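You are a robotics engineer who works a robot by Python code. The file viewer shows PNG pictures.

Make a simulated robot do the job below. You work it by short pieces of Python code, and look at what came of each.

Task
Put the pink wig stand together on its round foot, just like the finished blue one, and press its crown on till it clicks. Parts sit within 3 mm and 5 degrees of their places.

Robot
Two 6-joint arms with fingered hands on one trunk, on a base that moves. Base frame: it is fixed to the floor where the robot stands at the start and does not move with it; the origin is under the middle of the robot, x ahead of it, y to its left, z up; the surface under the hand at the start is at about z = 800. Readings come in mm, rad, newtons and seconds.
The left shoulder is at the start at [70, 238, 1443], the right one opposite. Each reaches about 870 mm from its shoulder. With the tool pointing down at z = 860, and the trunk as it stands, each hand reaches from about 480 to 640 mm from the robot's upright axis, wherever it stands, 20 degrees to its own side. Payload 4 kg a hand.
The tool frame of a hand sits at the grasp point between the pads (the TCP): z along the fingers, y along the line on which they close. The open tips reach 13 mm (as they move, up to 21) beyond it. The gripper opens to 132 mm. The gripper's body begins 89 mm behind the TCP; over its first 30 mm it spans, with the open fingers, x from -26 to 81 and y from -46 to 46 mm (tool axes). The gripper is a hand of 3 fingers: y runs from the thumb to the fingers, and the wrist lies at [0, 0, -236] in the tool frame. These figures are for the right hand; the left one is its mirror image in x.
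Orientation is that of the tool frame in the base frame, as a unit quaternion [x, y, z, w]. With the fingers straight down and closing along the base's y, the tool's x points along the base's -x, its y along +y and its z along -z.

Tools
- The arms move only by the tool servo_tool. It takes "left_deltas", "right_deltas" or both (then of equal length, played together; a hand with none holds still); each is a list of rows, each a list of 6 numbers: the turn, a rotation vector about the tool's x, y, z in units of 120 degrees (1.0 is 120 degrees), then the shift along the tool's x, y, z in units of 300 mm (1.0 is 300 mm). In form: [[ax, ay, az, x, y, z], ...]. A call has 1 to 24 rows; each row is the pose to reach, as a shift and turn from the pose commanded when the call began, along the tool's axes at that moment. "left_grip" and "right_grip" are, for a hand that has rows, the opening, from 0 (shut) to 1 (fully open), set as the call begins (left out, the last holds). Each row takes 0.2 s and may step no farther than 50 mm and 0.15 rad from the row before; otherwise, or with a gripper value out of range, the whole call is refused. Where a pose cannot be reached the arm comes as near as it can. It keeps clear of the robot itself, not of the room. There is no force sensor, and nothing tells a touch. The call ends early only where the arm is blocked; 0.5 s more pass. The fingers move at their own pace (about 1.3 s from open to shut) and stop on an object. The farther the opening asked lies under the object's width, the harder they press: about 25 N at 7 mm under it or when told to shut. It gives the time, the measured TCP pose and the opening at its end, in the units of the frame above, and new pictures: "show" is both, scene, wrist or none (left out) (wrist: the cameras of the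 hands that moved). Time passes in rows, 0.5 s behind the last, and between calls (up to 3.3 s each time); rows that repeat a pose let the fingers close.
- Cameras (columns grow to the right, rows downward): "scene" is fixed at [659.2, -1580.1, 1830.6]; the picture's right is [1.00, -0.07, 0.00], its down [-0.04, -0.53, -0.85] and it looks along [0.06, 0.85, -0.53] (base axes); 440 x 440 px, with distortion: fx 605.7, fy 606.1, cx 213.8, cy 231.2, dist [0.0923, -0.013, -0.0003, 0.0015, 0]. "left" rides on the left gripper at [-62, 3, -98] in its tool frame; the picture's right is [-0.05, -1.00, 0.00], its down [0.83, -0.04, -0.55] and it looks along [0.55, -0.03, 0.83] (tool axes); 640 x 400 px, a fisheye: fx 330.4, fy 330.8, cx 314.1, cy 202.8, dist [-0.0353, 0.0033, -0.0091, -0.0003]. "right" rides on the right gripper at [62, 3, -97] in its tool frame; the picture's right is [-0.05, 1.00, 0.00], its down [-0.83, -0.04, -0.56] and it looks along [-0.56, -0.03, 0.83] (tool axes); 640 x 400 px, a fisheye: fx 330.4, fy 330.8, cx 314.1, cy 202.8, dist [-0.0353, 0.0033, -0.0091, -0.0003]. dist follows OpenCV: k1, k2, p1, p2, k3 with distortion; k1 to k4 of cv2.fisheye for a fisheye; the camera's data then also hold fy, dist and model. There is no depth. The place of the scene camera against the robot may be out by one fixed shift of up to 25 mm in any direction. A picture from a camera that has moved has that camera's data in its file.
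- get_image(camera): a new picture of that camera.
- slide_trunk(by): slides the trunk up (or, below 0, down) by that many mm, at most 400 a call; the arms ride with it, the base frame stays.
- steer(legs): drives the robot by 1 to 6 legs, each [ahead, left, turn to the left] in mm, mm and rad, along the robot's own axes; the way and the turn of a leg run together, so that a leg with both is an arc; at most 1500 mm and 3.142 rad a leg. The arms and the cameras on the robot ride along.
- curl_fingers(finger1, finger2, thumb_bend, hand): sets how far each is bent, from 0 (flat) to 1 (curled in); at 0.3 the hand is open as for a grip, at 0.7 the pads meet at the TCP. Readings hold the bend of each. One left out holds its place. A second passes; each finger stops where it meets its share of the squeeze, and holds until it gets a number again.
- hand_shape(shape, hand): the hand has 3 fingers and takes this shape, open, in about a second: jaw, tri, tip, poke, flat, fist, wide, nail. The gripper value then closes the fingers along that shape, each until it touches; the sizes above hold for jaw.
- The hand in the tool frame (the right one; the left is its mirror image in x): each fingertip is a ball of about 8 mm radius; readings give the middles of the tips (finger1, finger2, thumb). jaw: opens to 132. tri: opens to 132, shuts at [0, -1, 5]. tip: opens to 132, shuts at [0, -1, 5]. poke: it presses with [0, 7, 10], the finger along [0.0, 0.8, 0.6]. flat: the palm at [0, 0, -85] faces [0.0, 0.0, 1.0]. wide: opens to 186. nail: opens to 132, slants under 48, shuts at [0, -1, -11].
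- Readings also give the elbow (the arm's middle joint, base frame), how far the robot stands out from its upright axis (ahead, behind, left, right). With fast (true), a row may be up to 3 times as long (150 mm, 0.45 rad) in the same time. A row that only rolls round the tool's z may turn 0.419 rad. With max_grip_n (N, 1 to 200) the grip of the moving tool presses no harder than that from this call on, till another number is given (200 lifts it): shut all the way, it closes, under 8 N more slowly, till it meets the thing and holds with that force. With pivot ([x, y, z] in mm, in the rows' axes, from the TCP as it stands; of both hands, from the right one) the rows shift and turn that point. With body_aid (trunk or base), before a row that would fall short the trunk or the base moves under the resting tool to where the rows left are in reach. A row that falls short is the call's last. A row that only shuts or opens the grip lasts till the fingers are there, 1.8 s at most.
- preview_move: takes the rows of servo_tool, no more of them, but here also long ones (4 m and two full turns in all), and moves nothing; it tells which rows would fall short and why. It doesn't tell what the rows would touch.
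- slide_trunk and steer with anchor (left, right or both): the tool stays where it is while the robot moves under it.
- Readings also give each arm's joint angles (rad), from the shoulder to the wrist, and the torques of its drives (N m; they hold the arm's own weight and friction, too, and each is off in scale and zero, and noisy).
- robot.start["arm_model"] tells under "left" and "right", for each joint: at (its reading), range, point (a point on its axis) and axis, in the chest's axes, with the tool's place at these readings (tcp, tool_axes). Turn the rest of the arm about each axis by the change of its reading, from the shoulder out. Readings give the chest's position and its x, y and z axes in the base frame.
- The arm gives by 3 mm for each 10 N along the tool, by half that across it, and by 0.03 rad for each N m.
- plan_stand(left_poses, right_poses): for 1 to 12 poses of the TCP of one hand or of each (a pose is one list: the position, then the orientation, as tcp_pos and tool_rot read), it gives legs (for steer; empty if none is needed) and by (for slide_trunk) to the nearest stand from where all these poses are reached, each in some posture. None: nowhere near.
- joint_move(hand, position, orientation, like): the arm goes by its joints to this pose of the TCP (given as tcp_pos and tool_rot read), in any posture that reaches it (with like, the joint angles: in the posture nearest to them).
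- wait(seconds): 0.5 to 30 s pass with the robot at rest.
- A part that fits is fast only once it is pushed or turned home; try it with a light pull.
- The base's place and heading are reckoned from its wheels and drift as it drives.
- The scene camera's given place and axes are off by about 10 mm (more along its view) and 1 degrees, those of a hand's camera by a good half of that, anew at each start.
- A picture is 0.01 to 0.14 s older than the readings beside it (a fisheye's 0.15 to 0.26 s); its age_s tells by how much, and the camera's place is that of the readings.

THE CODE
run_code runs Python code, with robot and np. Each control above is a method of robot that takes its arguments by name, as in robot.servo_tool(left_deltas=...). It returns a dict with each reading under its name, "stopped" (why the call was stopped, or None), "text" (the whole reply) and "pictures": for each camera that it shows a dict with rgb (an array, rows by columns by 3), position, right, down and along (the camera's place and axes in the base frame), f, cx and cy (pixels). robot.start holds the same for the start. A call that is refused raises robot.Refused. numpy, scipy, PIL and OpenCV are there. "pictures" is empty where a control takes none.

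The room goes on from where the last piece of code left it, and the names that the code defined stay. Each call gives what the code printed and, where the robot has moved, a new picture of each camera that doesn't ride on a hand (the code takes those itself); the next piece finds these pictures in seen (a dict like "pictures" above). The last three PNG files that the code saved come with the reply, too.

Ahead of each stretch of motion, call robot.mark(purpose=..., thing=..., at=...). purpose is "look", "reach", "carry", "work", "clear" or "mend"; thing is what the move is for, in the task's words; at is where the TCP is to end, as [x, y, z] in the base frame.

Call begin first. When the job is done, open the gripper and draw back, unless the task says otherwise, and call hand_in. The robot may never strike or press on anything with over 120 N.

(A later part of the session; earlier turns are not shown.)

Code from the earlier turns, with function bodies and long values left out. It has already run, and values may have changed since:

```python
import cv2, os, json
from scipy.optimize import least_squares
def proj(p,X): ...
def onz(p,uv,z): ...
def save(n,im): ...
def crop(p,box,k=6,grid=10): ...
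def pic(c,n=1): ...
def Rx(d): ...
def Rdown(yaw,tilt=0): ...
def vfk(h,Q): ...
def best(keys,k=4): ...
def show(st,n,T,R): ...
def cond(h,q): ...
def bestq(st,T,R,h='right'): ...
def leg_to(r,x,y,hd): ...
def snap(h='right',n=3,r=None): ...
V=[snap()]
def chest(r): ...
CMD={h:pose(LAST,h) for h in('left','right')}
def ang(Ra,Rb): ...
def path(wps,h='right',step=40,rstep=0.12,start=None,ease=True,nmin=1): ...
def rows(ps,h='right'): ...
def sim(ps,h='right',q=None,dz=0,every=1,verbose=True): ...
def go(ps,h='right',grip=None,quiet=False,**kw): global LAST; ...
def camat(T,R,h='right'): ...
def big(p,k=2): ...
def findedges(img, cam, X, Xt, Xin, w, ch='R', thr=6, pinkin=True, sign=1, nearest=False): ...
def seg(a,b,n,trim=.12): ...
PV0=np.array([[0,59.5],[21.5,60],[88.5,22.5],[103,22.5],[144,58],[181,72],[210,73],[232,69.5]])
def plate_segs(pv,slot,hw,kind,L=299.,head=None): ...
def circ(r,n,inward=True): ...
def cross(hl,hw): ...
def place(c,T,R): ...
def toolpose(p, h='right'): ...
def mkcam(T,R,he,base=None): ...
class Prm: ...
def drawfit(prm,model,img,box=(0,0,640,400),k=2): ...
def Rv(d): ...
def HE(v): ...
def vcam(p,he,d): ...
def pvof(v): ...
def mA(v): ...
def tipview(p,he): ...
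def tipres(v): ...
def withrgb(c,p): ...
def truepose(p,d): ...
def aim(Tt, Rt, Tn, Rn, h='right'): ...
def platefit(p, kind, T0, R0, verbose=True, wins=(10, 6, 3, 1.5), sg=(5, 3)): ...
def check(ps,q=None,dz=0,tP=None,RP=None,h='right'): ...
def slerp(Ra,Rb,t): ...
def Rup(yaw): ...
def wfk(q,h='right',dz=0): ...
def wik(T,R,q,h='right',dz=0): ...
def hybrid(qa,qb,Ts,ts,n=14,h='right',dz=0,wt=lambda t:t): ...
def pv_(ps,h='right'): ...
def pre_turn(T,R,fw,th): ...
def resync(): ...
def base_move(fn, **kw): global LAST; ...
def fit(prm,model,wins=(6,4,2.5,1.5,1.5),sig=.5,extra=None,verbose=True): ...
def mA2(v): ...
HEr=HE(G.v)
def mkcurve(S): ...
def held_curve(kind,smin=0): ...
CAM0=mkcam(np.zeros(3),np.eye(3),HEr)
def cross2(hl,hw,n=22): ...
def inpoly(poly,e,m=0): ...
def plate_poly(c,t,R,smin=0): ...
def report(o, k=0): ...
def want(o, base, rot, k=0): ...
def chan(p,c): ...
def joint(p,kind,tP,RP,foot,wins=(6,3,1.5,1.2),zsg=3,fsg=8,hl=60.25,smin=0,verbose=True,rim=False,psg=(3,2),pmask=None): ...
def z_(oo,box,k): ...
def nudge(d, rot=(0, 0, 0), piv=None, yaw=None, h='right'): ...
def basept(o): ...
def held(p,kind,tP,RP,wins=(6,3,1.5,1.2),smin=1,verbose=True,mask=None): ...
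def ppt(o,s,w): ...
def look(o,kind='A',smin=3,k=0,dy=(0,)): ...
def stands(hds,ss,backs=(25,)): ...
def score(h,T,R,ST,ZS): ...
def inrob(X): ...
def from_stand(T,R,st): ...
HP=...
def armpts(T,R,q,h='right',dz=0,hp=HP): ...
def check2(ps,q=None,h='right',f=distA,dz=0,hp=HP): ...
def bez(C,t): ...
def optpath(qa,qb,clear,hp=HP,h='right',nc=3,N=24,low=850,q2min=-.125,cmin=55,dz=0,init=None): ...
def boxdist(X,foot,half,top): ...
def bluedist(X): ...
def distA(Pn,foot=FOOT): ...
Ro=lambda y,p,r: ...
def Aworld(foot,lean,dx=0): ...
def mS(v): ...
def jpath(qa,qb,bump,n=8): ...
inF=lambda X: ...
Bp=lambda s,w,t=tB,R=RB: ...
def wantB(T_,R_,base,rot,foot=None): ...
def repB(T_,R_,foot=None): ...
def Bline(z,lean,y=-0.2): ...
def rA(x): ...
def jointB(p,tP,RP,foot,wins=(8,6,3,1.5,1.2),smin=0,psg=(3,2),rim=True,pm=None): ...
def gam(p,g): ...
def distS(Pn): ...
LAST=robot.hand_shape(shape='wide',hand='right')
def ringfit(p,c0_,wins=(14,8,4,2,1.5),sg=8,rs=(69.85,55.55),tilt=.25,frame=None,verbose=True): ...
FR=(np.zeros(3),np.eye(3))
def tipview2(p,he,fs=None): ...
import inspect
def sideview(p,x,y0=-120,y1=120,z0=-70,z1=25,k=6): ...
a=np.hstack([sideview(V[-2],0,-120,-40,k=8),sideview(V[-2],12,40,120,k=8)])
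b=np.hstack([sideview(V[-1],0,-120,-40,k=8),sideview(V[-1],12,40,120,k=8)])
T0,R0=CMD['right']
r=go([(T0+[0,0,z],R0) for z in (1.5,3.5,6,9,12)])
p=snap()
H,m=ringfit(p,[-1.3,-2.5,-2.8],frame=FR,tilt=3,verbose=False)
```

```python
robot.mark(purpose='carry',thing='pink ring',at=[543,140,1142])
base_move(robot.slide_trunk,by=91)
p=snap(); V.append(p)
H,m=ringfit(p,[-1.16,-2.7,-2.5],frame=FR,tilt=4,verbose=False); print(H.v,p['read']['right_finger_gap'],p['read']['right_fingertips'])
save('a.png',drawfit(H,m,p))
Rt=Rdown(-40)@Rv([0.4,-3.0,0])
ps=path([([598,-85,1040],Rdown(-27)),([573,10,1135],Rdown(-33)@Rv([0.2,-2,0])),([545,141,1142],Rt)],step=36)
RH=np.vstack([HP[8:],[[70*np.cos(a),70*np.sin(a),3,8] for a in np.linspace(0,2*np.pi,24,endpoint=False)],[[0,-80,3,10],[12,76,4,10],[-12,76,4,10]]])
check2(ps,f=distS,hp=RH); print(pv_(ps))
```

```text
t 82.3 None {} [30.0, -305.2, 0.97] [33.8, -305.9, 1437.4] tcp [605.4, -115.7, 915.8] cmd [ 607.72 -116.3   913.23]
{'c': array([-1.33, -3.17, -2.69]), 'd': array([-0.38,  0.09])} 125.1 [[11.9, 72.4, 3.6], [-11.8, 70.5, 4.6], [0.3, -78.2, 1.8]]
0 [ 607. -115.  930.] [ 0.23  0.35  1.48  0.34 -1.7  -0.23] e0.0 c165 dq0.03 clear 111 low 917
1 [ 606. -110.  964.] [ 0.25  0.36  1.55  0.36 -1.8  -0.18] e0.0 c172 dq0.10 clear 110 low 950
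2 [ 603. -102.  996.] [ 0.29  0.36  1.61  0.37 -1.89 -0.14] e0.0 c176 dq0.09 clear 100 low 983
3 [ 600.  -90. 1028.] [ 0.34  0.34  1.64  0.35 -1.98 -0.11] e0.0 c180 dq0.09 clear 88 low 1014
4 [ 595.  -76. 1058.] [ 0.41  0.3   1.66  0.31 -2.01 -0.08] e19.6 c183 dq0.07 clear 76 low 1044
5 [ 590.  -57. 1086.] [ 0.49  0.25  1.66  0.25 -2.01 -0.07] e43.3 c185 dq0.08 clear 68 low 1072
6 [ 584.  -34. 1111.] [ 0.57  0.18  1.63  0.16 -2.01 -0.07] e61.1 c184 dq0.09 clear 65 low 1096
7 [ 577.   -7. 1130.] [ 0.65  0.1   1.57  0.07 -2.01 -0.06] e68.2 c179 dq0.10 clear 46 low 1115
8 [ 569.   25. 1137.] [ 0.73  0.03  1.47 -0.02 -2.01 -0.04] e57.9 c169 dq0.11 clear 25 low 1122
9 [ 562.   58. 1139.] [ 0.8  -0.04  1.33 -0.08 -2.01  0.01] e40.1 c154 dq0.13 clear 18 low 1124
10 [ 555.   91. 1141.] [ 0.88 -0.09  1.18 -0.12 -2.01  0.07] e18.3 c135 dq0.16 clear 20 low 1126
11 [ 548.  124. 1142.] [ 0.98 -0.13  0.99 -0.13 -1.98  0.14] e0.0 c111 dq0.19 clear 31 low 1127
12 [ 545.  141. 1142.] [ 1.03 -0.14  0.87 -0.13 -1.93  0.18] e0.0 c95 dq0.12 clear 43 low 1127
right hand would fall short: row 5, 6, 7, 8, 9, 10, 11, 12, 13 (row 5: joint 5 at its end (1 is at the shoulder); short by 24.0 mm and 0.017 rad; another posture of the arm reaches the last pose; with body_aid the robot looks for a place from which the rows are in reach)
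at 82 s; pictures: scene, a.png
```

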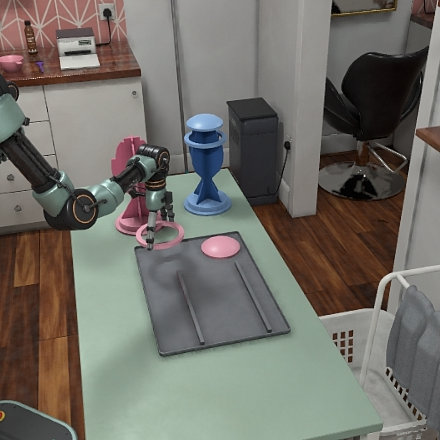

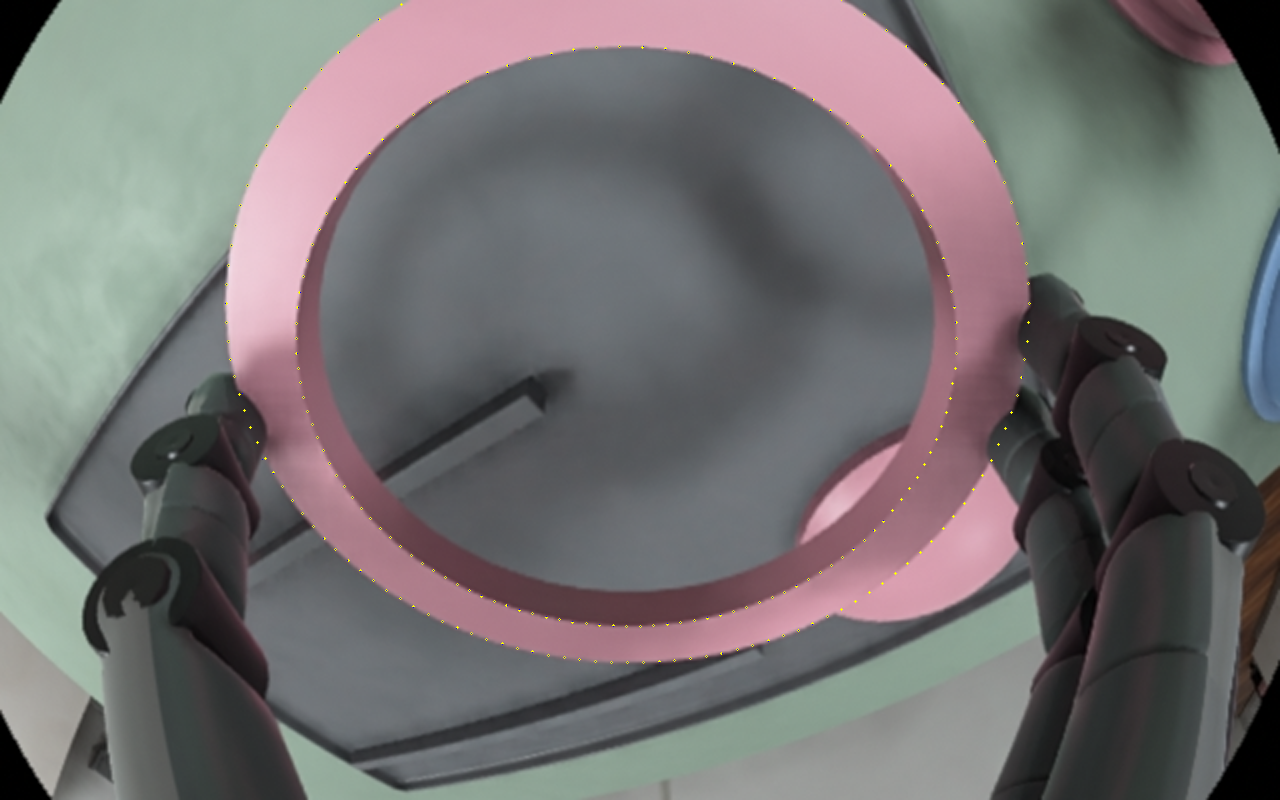

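```python
def lean(R,az,deg): return Rv(np.array([np.sin(np.radians(az)),-np.cos(np.radians(az)),0])*deg)@R
Rt=Rdown(-40)@Rv([0.4,0,0])
print(lean(Rt,0,10)[:,2])
ps=path([([632,-70,1040],lean(Rdown(-27),42,3)),([618,25,1135],lean(Rdown(-33),50,5)),([546,141,1142],Rt)],step=36)
check2(ps,f=distS,hp=RH); print(pv_(ps))
```

```text
[ 0.17 -0.01 -0.99]
0 [ 613. -113.  930.] [ 0.24  0.35  1.46  0.34 -1.69 -0.24] e0.0 c163 dq0.03 clear 110 low 916
1 [ 621. -105.  962.] [ 0.28  0.37  1.5   0.36 -1.76 -0.21] e0.0 c166 dq0.07 clear 107 low 947
2 [628. -93. 994.] [ 0.34  0.37  1.53  0.36 -1.83 -0.18] e0.0 c169 dq0.07 clear 100 low 978
3 [ 631.  -78. 1025.] [ 0.4   0.36  1.54  0.34 -1.9  -0.15] e0.0 c171 dq0.07 clear 89 low 1008
4 [ 632.  -61. 1055.] [ 0.46  0.33  1.55  0.32 -1.96 -0.13] e0.0 c173 dq0.06 clear 77 low 1037
5 [ 630.  -41. 1083.] [ 0.53  0.29  1.55  0.28 -2.01 -0.11] e1.3 c173 dq0.07 clear 69 low 1064
6 [ 626.  -19. 1109.] [ 0.61  0.24  1.52  0.22 -2.01 -0.09] e13.9 c172 dq0.08 clear 67 low 1089
7 [ 622.    9. 1130.] [ 0.69  0.18  1.46  0.16 -2.01 -0.07] e19.6 c167 dq0.08 clear 51 low 1109
8 [ 613.   41. 1137.] [ 0.78  0.11  1.35  0.08 -2.01 -0.03] e12.9 c156 dq0.11 clear 31 low 1117
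9 [ 597.   72. 1140.] [ 0.85  0.03  1.23  0.02 -2.01  0.01] e5.3 c142 dq0.12 clear 21 low 1122
10 [ 578.  100. 1141.] [ 0.91 -0.04  1.11 -0.03 -2.    0.07] e0.0 c127 dq0.12 clear 23 low 1126
11 [ 557.  127. 1142.] [ 0.99 -0.09  0.97 -0.06 -1.95  0.14] e0.0 c109 dq0.14 clear 34 low 1128
12 [ 546.  141. 1142.] [ 1.03 -0.12  0.89 -0.07 -1.93  0.18] e0.0 c98 dq0.08 clear 44 low 1127
right hand would fall short: row 7, 8, 9, 10, 11, 12, 13 (row 7: joint 5 at its end (1 is at the shoulder); short by 35.0 mm and 0.017 rad; another posture of the arm reaches the last pose; with body_aid the robot looks for a place from which the rows are in reach)
at 82 s; pictures: scene
```

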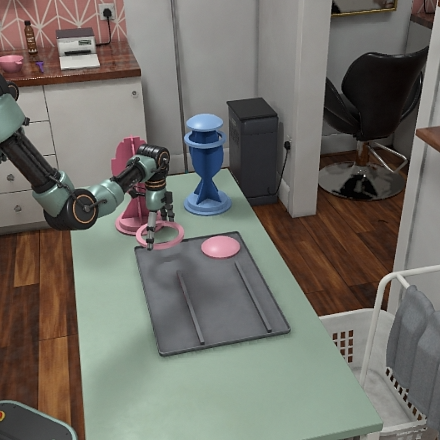

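```python
ps=path([([660,-55,1045],lean(Rdown(-27),42,6)),([645,50,1143],lean(Rdown(-33),50,8)),([546,141,1143],Rt)],step=36)
check2(ps,f=distS,hp=RH); print(pv_(ps))
print([round(np.hypot(*(T[:2]-np.array([768,229])))) for T,R in ps])
```

```text
0 [ 616. -113.  928.] [ 0.24  0.35  1.44  0.34 -1.68 -0.24] e0.0 c161 dq0.04 clear 110 low 913
1 [ 632. -103.  956.] [ 0.3   0.37  1.46  0.36 -1.72 -0.23] e0.0 c162 dq0.05 clear 106 low 940
2 [646. -90. 985.] [ 0.35  0.38  1.46  0.36 -1.77 -0.21] e0.0 c162 dq0.06 clear 106 low 967
3 [ 656.  -75. 1013.] [ 0.42  0.38  1.46  0.34 -1.81 -0.2 ] e0.0 c162 dq0.06 clear 97 low 994
4 [ 660.  -57. 1042.] [ 0.48  0.36  1.46  0.32 -1.85 -0.18] e0.0 c163 dq0.06 clear 88 low 1021
5 [ 659.  -37. 1070.] [ 0.55  0.33  1.47  0.29 -1.9  -0.15] e0.0 c165 dq0.06 clear 77 low 1047
6 [ 657.  -16. 1096.] [ 0.62  0.29  1.45  0.25 -1.94 -0.14] e0.0 c164 dq0.07 clear 75 low 1073
7 [ 654.    7. 1120.] [ 0.69  0.24  1.41  0.2  -1.96 -0.12] e0.0 c161 dq0.08 clear 67 low 1096
8 [ 649.   35. 1139.] [ 0.78  0.18  1.34  0.14 -1.97 -0.09] e0.0 c153 dq0.09 clear 55 low 1115
9 [ 638.   66. 1143.] [ 0.86  0.11  1.21  0.07 -1.95 -0.05] e0.0 c138 dq0.13 clear 36 low 1120
10 [ 615.   92. 1143.] [ 0.92  0.03  1.1   0.02 -1.94  0.01] e0.0 c126 dq0.10 clear 23 low 1123
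11 [ 589.  113. 1143.] [ 0.97 -0.03  1.02 -0.03 -1.94  0.08] e0.0 c115 dq0.09 clear 23 low 1126
12 [ 560.  132. 1143.] [ 1.01 -0.09  0.93 -0.06 -1.93  0.15] e0.0 c104 dq0.08 clear 34 low 1129
13 [ 546.  141. 1143.] [ 1.03 -0.12  0.89 -0.07 -1.93  0.18] e0.0 c98 dq0.04 clear 45 low 1128
every row is in reach
[374, 359, 342, 324, 306, 288, 269, 249, 228, 209, 205, 214, 229, 239]
at 82 s; pictures: scene
```

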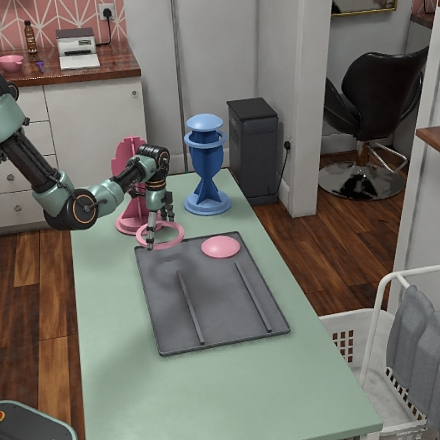

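```python
robot.mark(purpose='carry',thing='pink ring',at=[546,141,1143])
r=go(ps)
p=snap(); V.append(p)
H,m=ringfit(p,[-1.3,-3.1,-2.7],frame=FR,tilt=4,verbose=False); print(H.v,p['read']['right_finger_gap'],p['read']['right_fingertips'],p['read']['right_joint angles'])
save('a.png',drawfit(H,m,p))
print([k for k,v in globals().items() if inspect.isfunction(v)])
```

```text
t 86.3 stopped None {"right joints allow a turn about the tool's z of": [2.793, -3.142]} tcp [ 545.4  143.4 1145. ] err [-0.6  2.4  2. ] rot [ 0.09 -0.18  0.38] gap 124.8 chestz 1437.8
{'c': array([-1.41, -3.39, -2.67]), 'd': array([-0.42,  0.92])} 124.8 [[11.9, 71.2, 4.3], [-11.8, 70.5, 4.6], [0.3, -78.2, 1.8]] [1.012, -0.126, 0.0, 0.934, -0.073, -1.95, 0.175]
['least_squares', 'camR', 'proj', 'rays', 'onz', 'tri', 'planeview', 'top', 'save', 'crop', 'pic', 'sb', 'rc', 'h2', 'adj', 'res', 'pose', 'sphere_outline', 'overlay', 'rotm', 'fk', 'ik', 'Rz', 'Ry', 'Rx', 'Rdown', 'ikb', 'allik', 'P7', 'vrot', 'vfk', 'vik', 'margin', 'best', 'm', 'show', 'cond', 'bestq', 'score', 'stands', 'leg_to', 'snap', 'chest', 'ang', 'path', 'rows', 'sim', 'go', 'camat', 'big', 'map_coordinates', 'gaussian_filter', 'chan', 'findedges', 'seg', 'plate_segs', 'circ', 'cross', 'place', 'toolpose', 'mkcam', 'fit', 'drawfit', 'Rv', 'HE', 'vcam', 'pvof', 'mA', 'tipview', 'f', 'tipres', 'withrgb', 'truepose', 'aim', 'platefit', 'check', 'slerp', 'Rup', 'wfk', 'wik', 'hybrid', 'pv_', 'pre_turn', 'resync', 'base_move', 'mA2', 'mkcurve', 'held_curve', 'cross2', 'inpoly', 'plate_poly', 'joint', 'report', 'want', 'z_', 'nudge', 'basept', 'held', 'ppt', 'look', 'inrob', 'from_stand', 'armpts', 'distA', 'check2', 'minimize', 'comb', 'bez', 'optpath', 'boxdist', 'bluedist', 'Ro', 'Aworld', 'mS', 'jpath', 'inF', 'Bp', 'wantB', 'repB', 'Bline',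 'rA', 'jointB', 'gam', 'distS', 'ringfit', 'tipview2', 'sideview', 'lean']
at 86 s; pictures: scene, a.png
```

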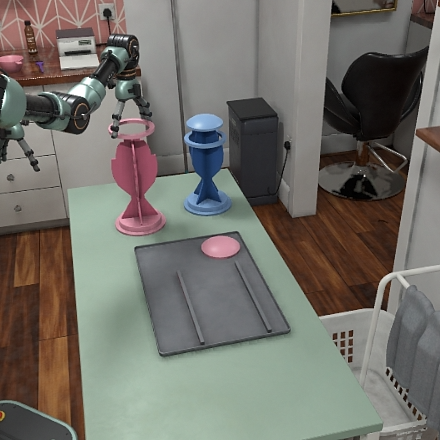

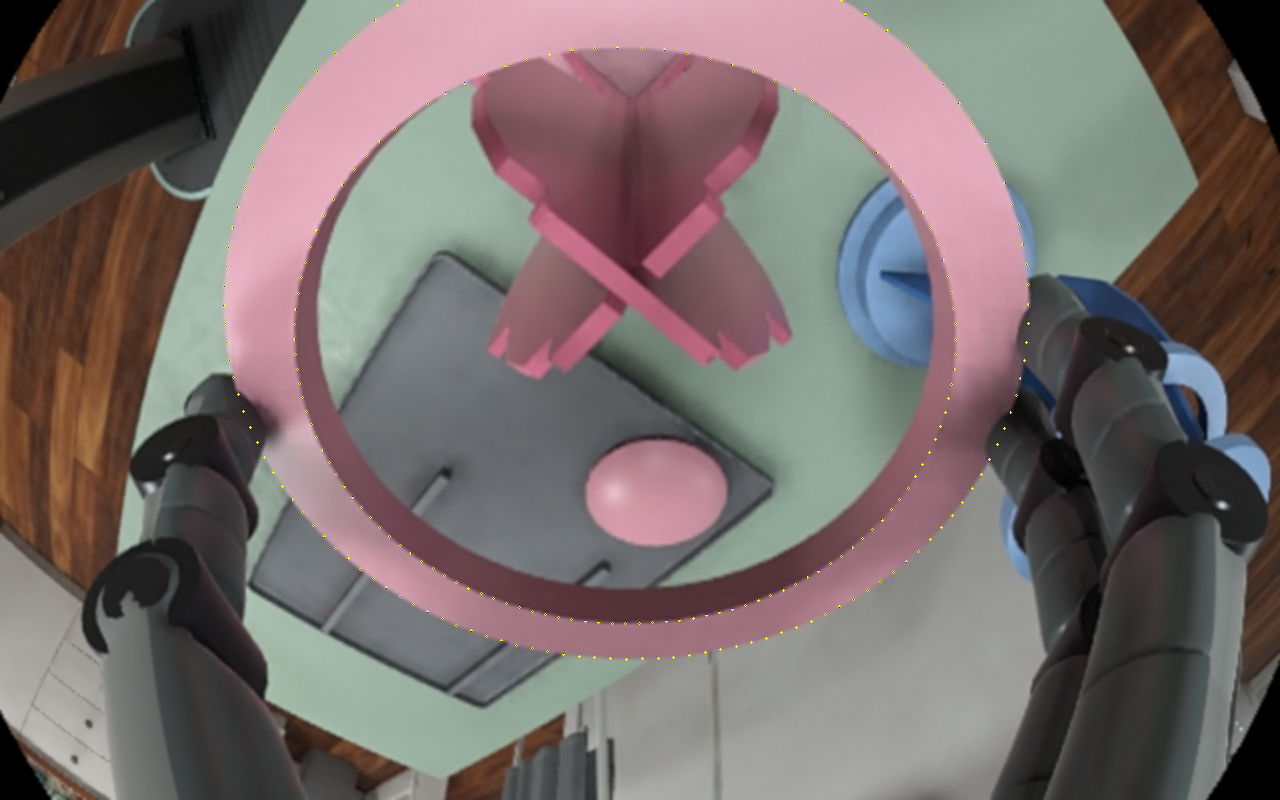

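```python
p=V[-1]; save('a.png',crop(p,(225,60,410,200),k=7))
```

```text
at 86 s; pictures: a.png
```

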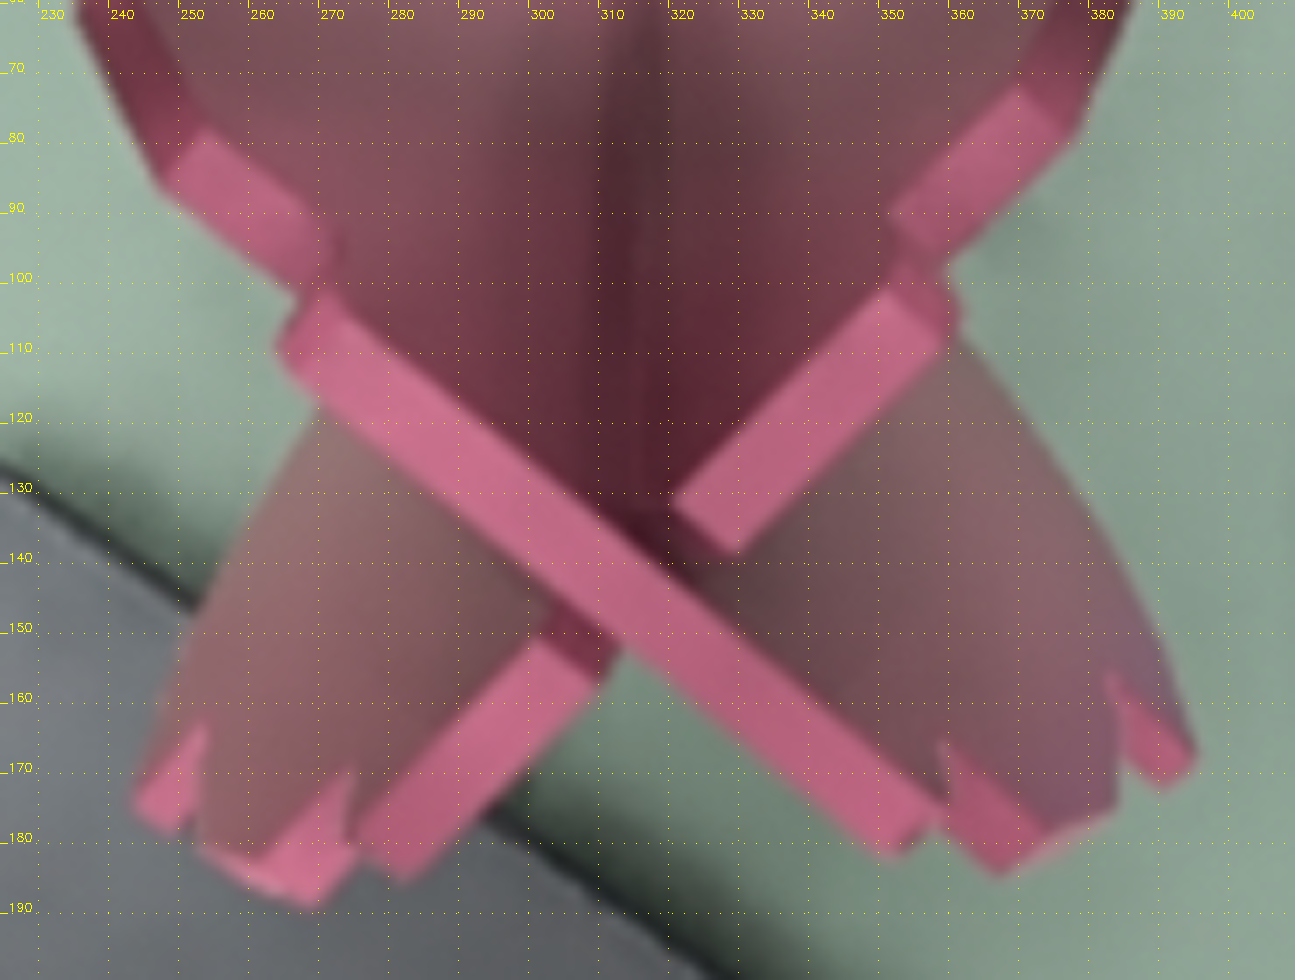

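```python
print(PV0)
T,R=toolpose(p); c=mkcam(T,R,HEr); print(T)
pts={'Btop-':[(268.7,106.5)],'Btop+':[(355.5,179.2)],'Atop-':[(355,104.8)],'Atop+':[(278.8,182.2)],
'Bst-':[(250.7,81.8)],'Bst+':[(370.7,182)],'Ast-':[(374.5,75.8)],'Ast+':[(265.8,186.8)],'Bsh+':[(393.5,170)],'Ash+':[(246,176.2)]}
for k,v in pts.items():
    z={'top':1110,'st':1099,'sh':1046}[k[1:-1]]; print(k,onz(c,np.array(v),z)[0])
def hm(x):
    cx,cy,zt,yaw,wt,ws,wsh=x[:7]; out=[]
    for k in pts:
        a=np.radians(yaw+(0 if k[0]=='B' else -90)); d=np.array([np.cos(a),np.sin(a),0])*(1 if k[-1]=='+' else -1)
        w,dz={'top':(wt,0),'st':(ws,-11.5),'sh':(wsh,-64.5)}[k[1:-1]]
        out.append(np.array([cx,cy,zt+dz])+d*w)
    return np.array(out)
U=np.array([v[0] for v in pts.values()])
so=least_squares(lambda x:np.r_[(proj(c,hm(x))-U).ravel(),(x[5]-36)/1.0,(x[6]-70)/3],[543,140,1110,5,24,36,70]); print(so.x,so.fun)
```

```text
[[  0.   59.5]
 [ 21.5  60. ]
 [ 88.5  22.5]
 [103.   22.5]
 [144.   58. ]
 [181.   72. ]
 [210.   73. ]
 [232.   69.5]]
[ 545.66  143.7  1144.8 ]
Btop- [ 517.44  142.26 1110.  ]
Btop+ [ 565.8   146.04 1110.  ]
Atop- [ 539.88  167.4  1110.  ]
Atop+ [ 544.25  120.48 1110.  ]
Bst- [ 505.6   141.29 1099.  ]
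Bst+ [ 577.52  147.33 1099.  ]
Ast- [ 538.73  180.71 1099.  ]
Ast+ [ 545.39  108.57 1099.  ]
Bsh+ [ 609.98  150.83 1046.  ]
Ash+ [ 547.43   76.12 1046.  ]
[ 541.25  144.79 1112.03    5.02   23.5    35.78   68.19] [ 0.86  1.4   0.25 -0.46  0.98 -1.06 -0.61 -0.25 -0.07  0.21  0.61  0.06 -0.83  0.06 -1.16 -0.38 -0.34  0.36  0.06  0.25 -0.22 -0.6 ]
at 86 s; pictures: none, as the robot has not moved
```

```python
HEAD=np.array([541.6,144.4,1111.])
rc_=T+R@H.v['c']; print(rc_)
T0,R0=CMD['right']; d=np.r_[HEAD[:2]-rc_[:2],0]
R1=R0@Rv([0,-0.9,0])
ps=path([(T0+d+[0,0,-30],R1),(T0+d+[0,0,-70],R1)],step=24)
print(pv_(ps),len(ps))
robot.mark(purpose='carry',thing='pink ring',at=[543,147,1054])
r=go(ps)
p=snap(); V.append(p)
H,m=ringfit(p,[-1.3,-3.1,-2.7],frame=FR,tilt=4,verbose=False); print(H.v,p['read']['right_finger_gap'],p['read']['right_fingertips'],p['read']['right_joint angles'],p['read']['right_joint torques'])
save('a.png',big(p))
```

```text
[ 544.59  140.19 1147.49]
every row is in reach 4
t 87.7 stopped None {"right joints allow a turn about the tool's z of": [2.793, -3.142]} tcp [ 540.5  147.2 1076. ] err [-2.51  1.99  3.  ] rot [0.15 0.09 0.23] gap 124.8 chestz 1437.8
{'c': array([-1.43, -3.36, -2.62]), 'd': array([-0.41,  1.01])} 124.8 [[11.9, 71.2, 4.3], [-11.8, 70.5, 4.6], [0.3, -78.2, 1.8]] [0.96, -0.136, 0.0, 0.81, -0.093, -1.777, 0.187] [20.4, -1.02, -0.25, 5.07, -0.12, 0.01, -0.13]
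at 88 s; pictures: scene, a.png
```

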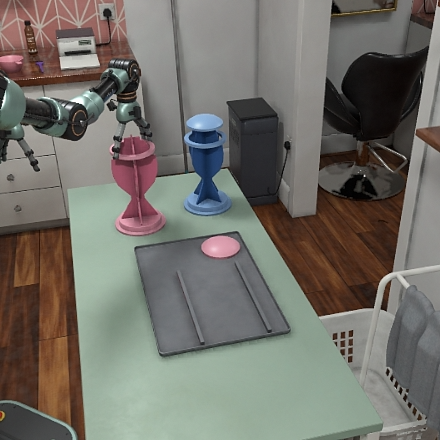

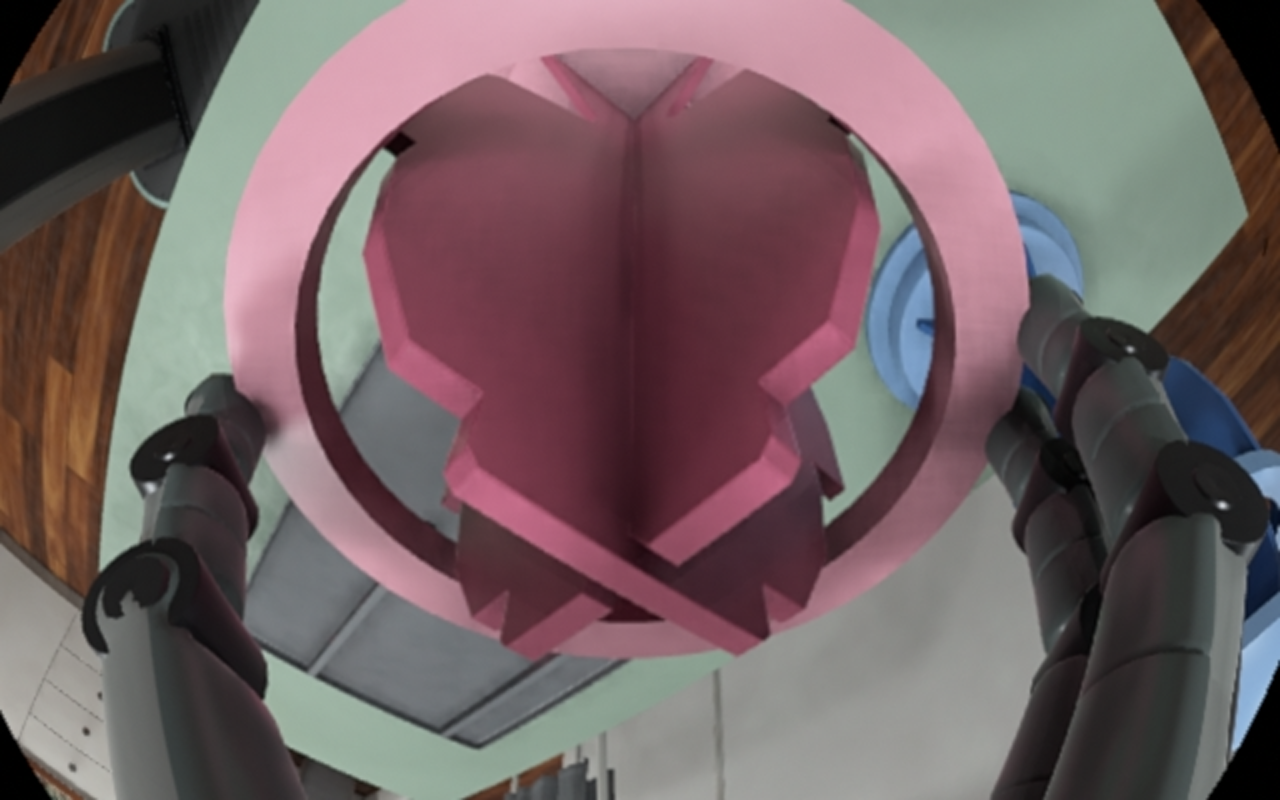

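```python
save('a.png',crop(gam(p,.7),(175,140,445,335),k=5)); save('b.png',crop(gam(p,.6),(175,15,445,140),k=5))
T,R=toolpose(p); c=mkcam(T,R,HEr); print(T)
pts={'Btop-':[(231,240.7)],'Btop+':[(376.2,322.7)],'Atop-':[(387.2,232.7)],'Atop+':[(257.5,324.5)],
'Bst-':[(198,176.7)],'Ast-':[(421.5,166)],'Bsh+':[(418,246.5)]}
U=np.array([v[0] for v in pts.values()])
so=least_squares(lambda x:np.r_[(proj(c,hm(x))-U).ravel(),(x[5]-36)/.3,(x[6]-68.5)/1],[543,140,1110,5,24,36,70]); print(so.x,so.fun)
print('ring',T+R@H.v['c'], R@Rv([*H.v['d'],0])[:,2])
```

```text
[ 540.46  147.93 1075.57]
[ 540.19  145.24 1112.46    5.14   23.03   36.03   68.1 ] [ 0.88 -1.92 -0.48  0.44 -0.04  0.39  0.91  1.73 -0.6  -0.18 -0.82  0.07  0.24  0.13  0.12 -0.4 ]
ring [ 539.38  144.47 1078.23] [-0.    0.01 -1.  ]
at 88 s; pictures: a.png, b.png
```

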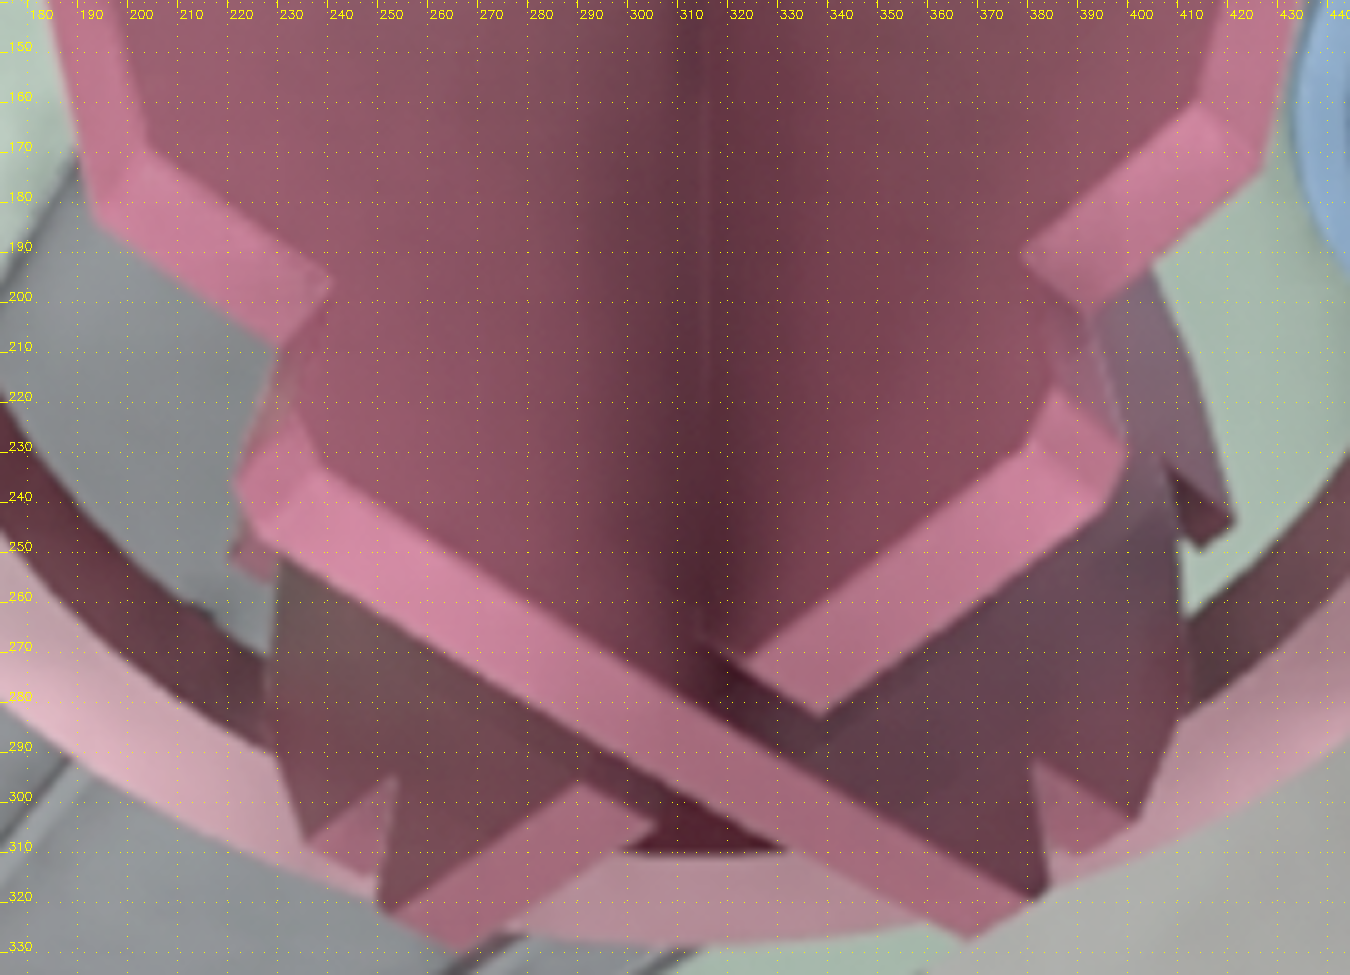

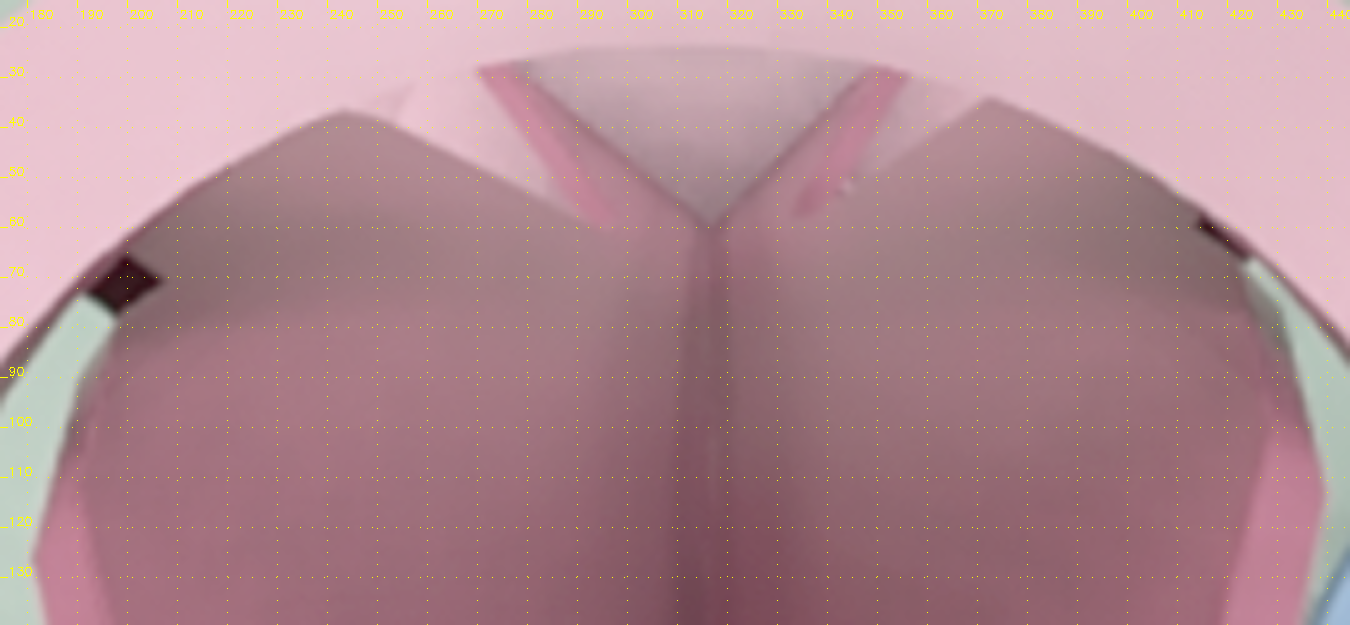

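```python
print(onz(c,np.array([(201.3,74.2)]),1048)[0]-[540.2,145.2,0])
T0,R0=CMD['right']; d=np.array([.8,.8,0])
robot.mark(purpose='carry',thing='pink ring',at=[541,148,1054])
r=go([(T0+d*k+[0,0,z],R0) for k,z in ((.8,-8),(1,-15),(1,-19),(1,-21.3))])
p=snap(); V.append(p)
H,m=ringfit(p,[-1.3,-3.1,-2.7],frame=FR,tilt=4,verbose=False); print(H.v,p['read']['right_finger_gap'],p['read']['right_fingertips'],p['read']['right_joint angles'],p['read']['right_joint torques'])
save('a.png',big(p))
```

```text
[ -55.86   -4.89 1048.  ]
t 88.8 stopped None {"right joints allow a turn about the tool's z of": [2.793, -3.142]} tcp [ 542.3  147.1 1054.2] err [-1.51  1.09  2.5 ] rot [0.15 0.09 0.23] gap 124.8 chestz 1437.8
{'c': array([-1.43, -3.34, -2.61]), 'd': array([-0.37,  1.05])} 124.8 [[11.9, 71.2, 4.3], [-11.8, 70.5, 4.6], [0.3, -78.2, 1.8]] [0.953, -0.133, 0.0, 0.756, -0.091, -1.716, 0.19] [20.64, -1.42, -0.5, 4.93, -0.16, 0.13, -0.07]
at 89 s; pictures: scene, a.png
```

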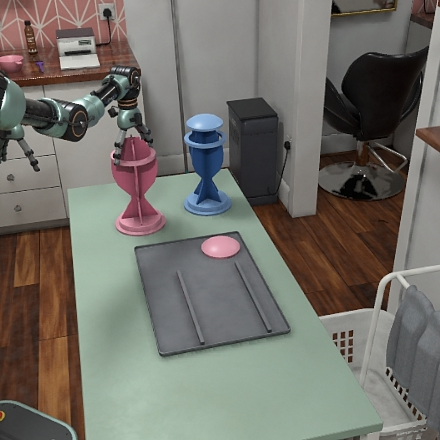

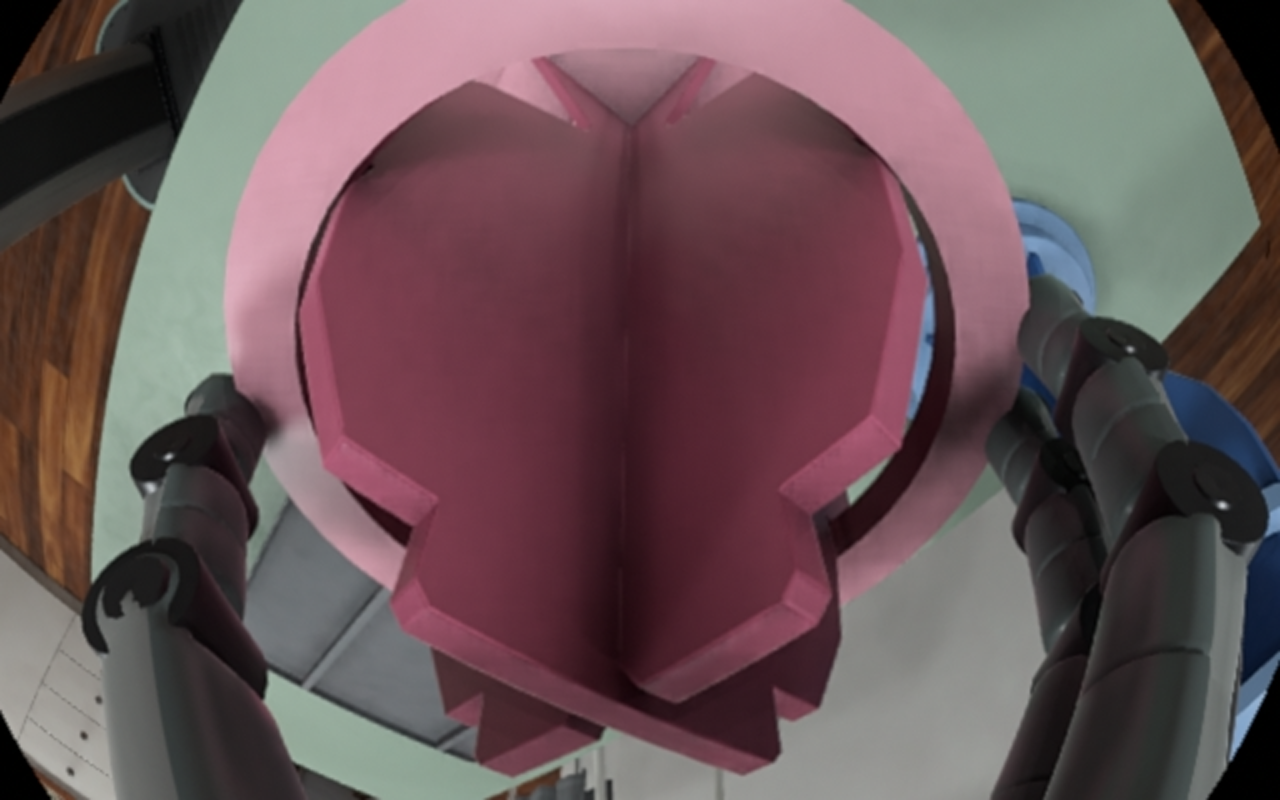

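```python
T,R=toolpose(p); c=mkcam(T,R,HEr); print(T)
pts={'Btop-':[(210.3,309.8)],'Btop+':[(379.7,382.7)],'Atop-':[(399.8,305.7)],'Atop+':[(247.2,383.2)],
'Bst-':[(166.3,225.8)],'Ast-':[(442.2,215.8)],'Ast+':[(230,359)],'Bst+':[(403,356)]}
U=np.array([v[0] for v in pts.values()])
so=least_squares(lambda x:np.r_[(proj(c,hm(x))-U).ravel(),(x[5]-36)/.3,(x[6]-68.5)/1],[543,140,1110,5,24,36,70]); print(so.x,so.fun)
print('ring',T+R@H.v['c'])
save('a.png',crop(gam(p,.5),(140,50,230,130),k=9)); save('b.png',crop(gam(p,.5),(400,40,490,120),k=9))
s=pic('scene',5); save('c.png',crop(s,(95,100,245,200),k=8,grid=0))
```

```text
[ 542.49  147.58 1054.32]
[ 541.53  144.62 1109.94    5.02   22.6    35.71   68.5 ] [-0.35 -1.57 -0.34 -0.27 -1.16 -0.73  1.01  0.75  0.68  0.23  0.66  0.41 -0.94  1.35  0.79  1.16 -0.97  0.  ]
ring [ 541.44  144.13 1056.96]
at 89 s; pictures: a.png, b.png, c.png
```

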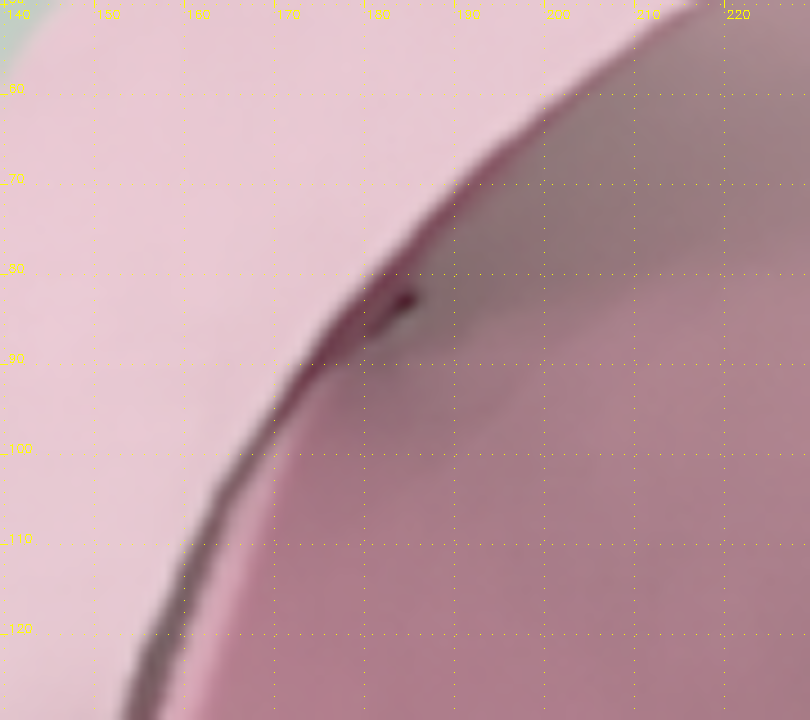

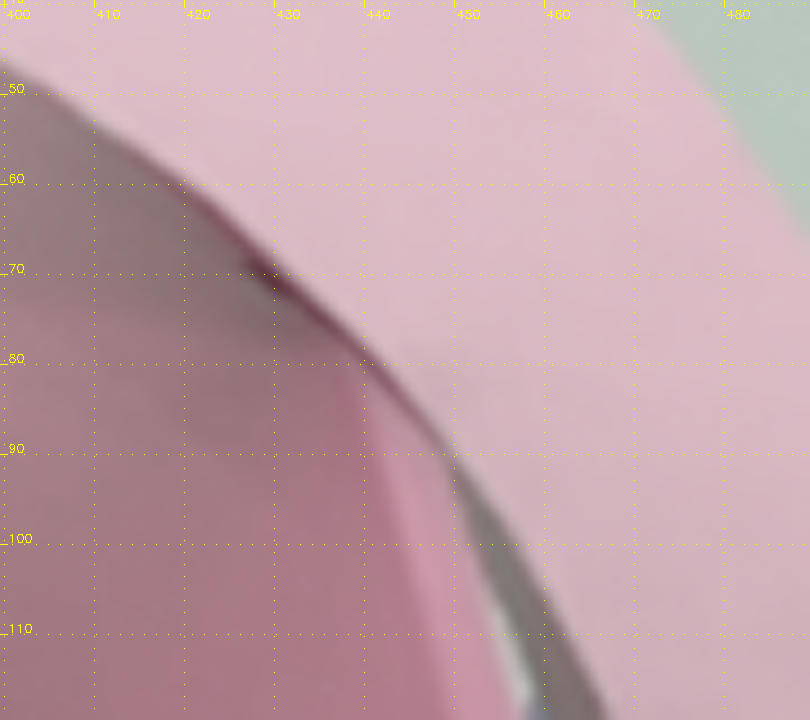

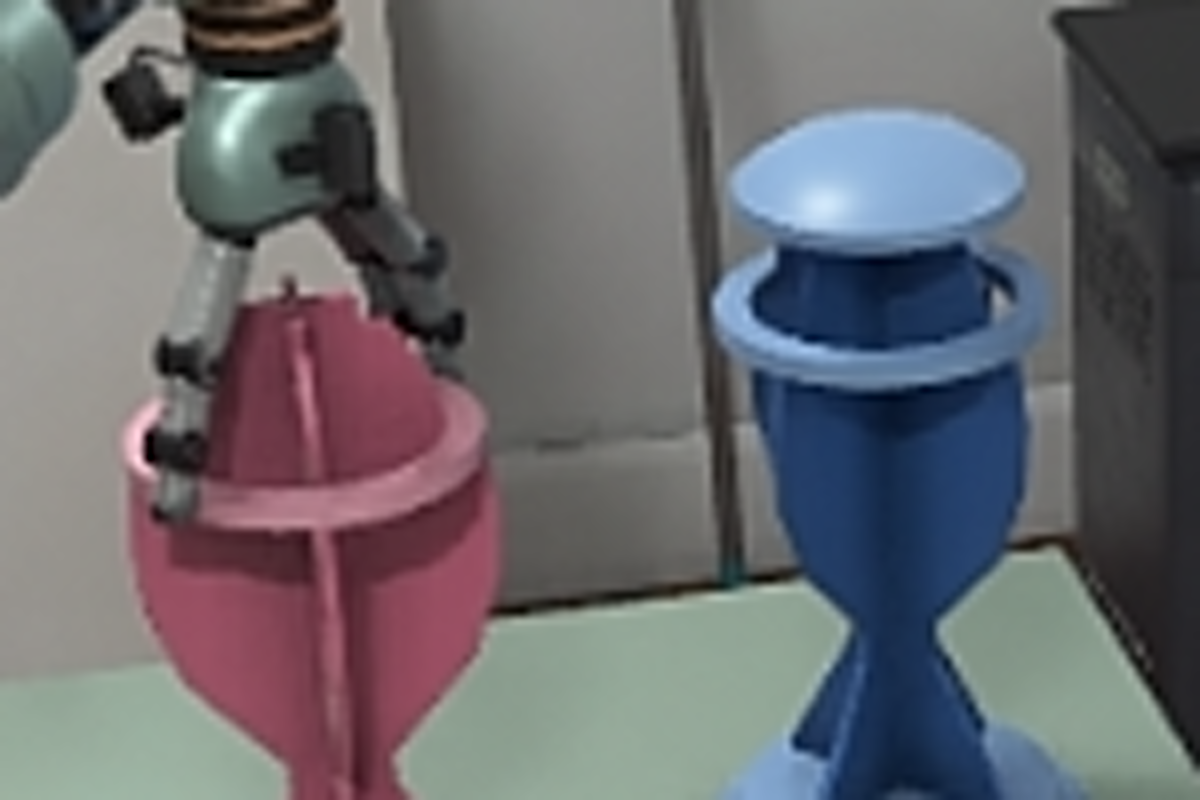

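```python
T0,R0=CMD['right']
r=go([(T0+[0,0,-2.2],R0)])
p=snap(); V.append(p)
H,m=ringfit(p,[-1.3,-3.1,-2.7],frame=FR,tilt=4,verbose=False); print(H.v,p['read']['right_finger_gap'],p['read']['right_fingertips'],p['read']['right_joint angles'],p['read']['right_joint torques'])
save('a.png',big(p))
T0,R0=CMD['right']
Rc=Rdown(-42)@Rx(-0.6)
ps=path([(T0+[0,0,50],R0),([556,134,1142],R0),([660,55,1146],lean(Rdown(-41),45,4)),([786,-60,1140],Rc)],step=42)
RH2=np.vstack([HP[8:],[[0,-85,0,10],[12,85,0,10],[-12,85,0,10],[0,-80,-30,12],[12,80,-30,12],[-12,80,-30,12]]])
check2(ps,f=distS,hp=RH2); print(pv_(ps))
print([round(np.hypot(*(T[:2]-np.array([768,229])))) for T,R in ps])
for dz in (-200,-240,-270,-300):
    print(dz)
    for z in (1140+dz,860,814):
        qq,e=wik([786,-60,z],Rc,[0.9,0.3,0,0.7,0.3,-1.7,0.2],dz=dz); print('  ',z,qq,round(e,1),round(cond('right',qq)))
```

```text
t 89.2 stopped None {"right joints allow a turn about the tool's z of": [2.793, -3.142]} tcp [ 540.6  146.8 1053.6] err [-3.21  0.79  4.1 ] rot [0.15 0.09 0.23] gap 124.5 chestz 1437.8
{'c': array([-1.42, -3.38, -2.66]), 'd': array([-0.44,  0.98])} 124.5 [[11.9, 71.2, 4.3], [-11.8, 70.5, 4.6], [0.3, -79.1, 2.6]] [0.953, -0.133, 0.0, 0.752, -0.091, -1.714, 0.19] [19.43, -1.36, -0.28, 4.31, -0.02, 0.21, 0.01]
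0 [ 544.  146. 1069.] [ 0.98 -0.13  0.74 -0.09 -1.74  0.19] e0.0 c78 dq0.03 clear 37 low 1059
1 [ 545.  145. 1109.] [ 1.01 -0.13  0.82 -0.09 -1.84  0.19] e0.0 c89 dq0.11 clear 46 low 1098
2 [ 558.  132. 1142.] [ 1.02 -0.1   0.91 -0.07 -1.94  0.16] e0.0 c101 dq0.10 clear 60 low 1132
3 [ 589.  108. 1145.] [ 0.98 -0.03  1.   -0.03 -1.96  0.11] e0.0 c113 dq0.09 clear 67 low 1133
4 [ 621.   85. 1146.] [ 0.95  0.05  1.06  0.02 -1.96  0.08] e0.0 c120 dq0.08 clear 88 low 1132
5 [ 653.   61. 1146.] [ 0.93  0.13  1.09  0.08 -1.95  0.04] e0.0 c123 dq0.08 clear 116 low 1130
6 [ 684.   35. 1146.] [ 0.93  0.22  1.08  0.14 -1.94  0.01] e0.0 c122 dq0.08 clear 148 low 1130
7 [ 714.    9. 1145.] [ 0.94  0.29  1.03  0.19 -1.92 -0.04] e0.0 c115 dq0.08 clear 171 low 1130
8 [ 743.  -18. 1144.] [ 0.97  0.36  0.94  0.22 -1.9  -0.09] e0.0 c103 dq0.09 clear 199 low 1130
9 [ 772.  -46. 1141.] [ 1.02  0.42  0.83  0.23 -1.86 -0.16] e0.0 c88 dq0.11 clear 230 low 1130
10 [ 786.  -60. 1140.] [ 1.04  0.45  0.77  0.23 -1.84 -0.19] e0.0 c79 dq0.06 clear 245 low 1129
every row is in reach
[239, 239, 231, 216, 206, 204, 212, 227, 249, 275, 290]
-200
   940 [ 1.04  0.45  0.    0.77  0.23 -1.84 -0.19] 0.0 79
   860 [ 1.    0.42  0.    0.6   0.23 -1.62 -0.21] 0.0 57
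   814 [ 1.08  0.4   0.    0.31  0.19 -1.42 -0.25] 0.0 18
-240
   900 [ 1.04  0.45  0.    0.77  0.23 -1.84 -0.19] 0.0 79
   860 [ 1.01  0.44  0.    0.7   0.23 -1.74 -0.2 ] 0.0 71
   814 [ 1.    0.42  0.    0.57  0.23 -1.6  -0.22] 0.0 54
-270
   870 [ 1.04  0.45  0.    0.77  0.23 -1.84 -0.19] 0.0 79
   860 [ 1.03  0.45  0.    0.75  0.23 -1.81 -0.2 ] 0.0 78
   814 [ 1.    0.43  0.    0.67  0.23 -1.7  -0.2 ] 0.0 66
-300
   840 [ 1.04  0.45  0.    0.77  0.23 -1.84 -0.19] 0.0 79
   860 [ 1.07  0.45  0.    0.78  0.23 -1.88 -0.2 ] 0.0 82
   814 [ 1.02  0.44  0.    0.73  0.23 -1.78 -0.2 ] 0.0 75
at 89 s; pictures: scene, a.png
```

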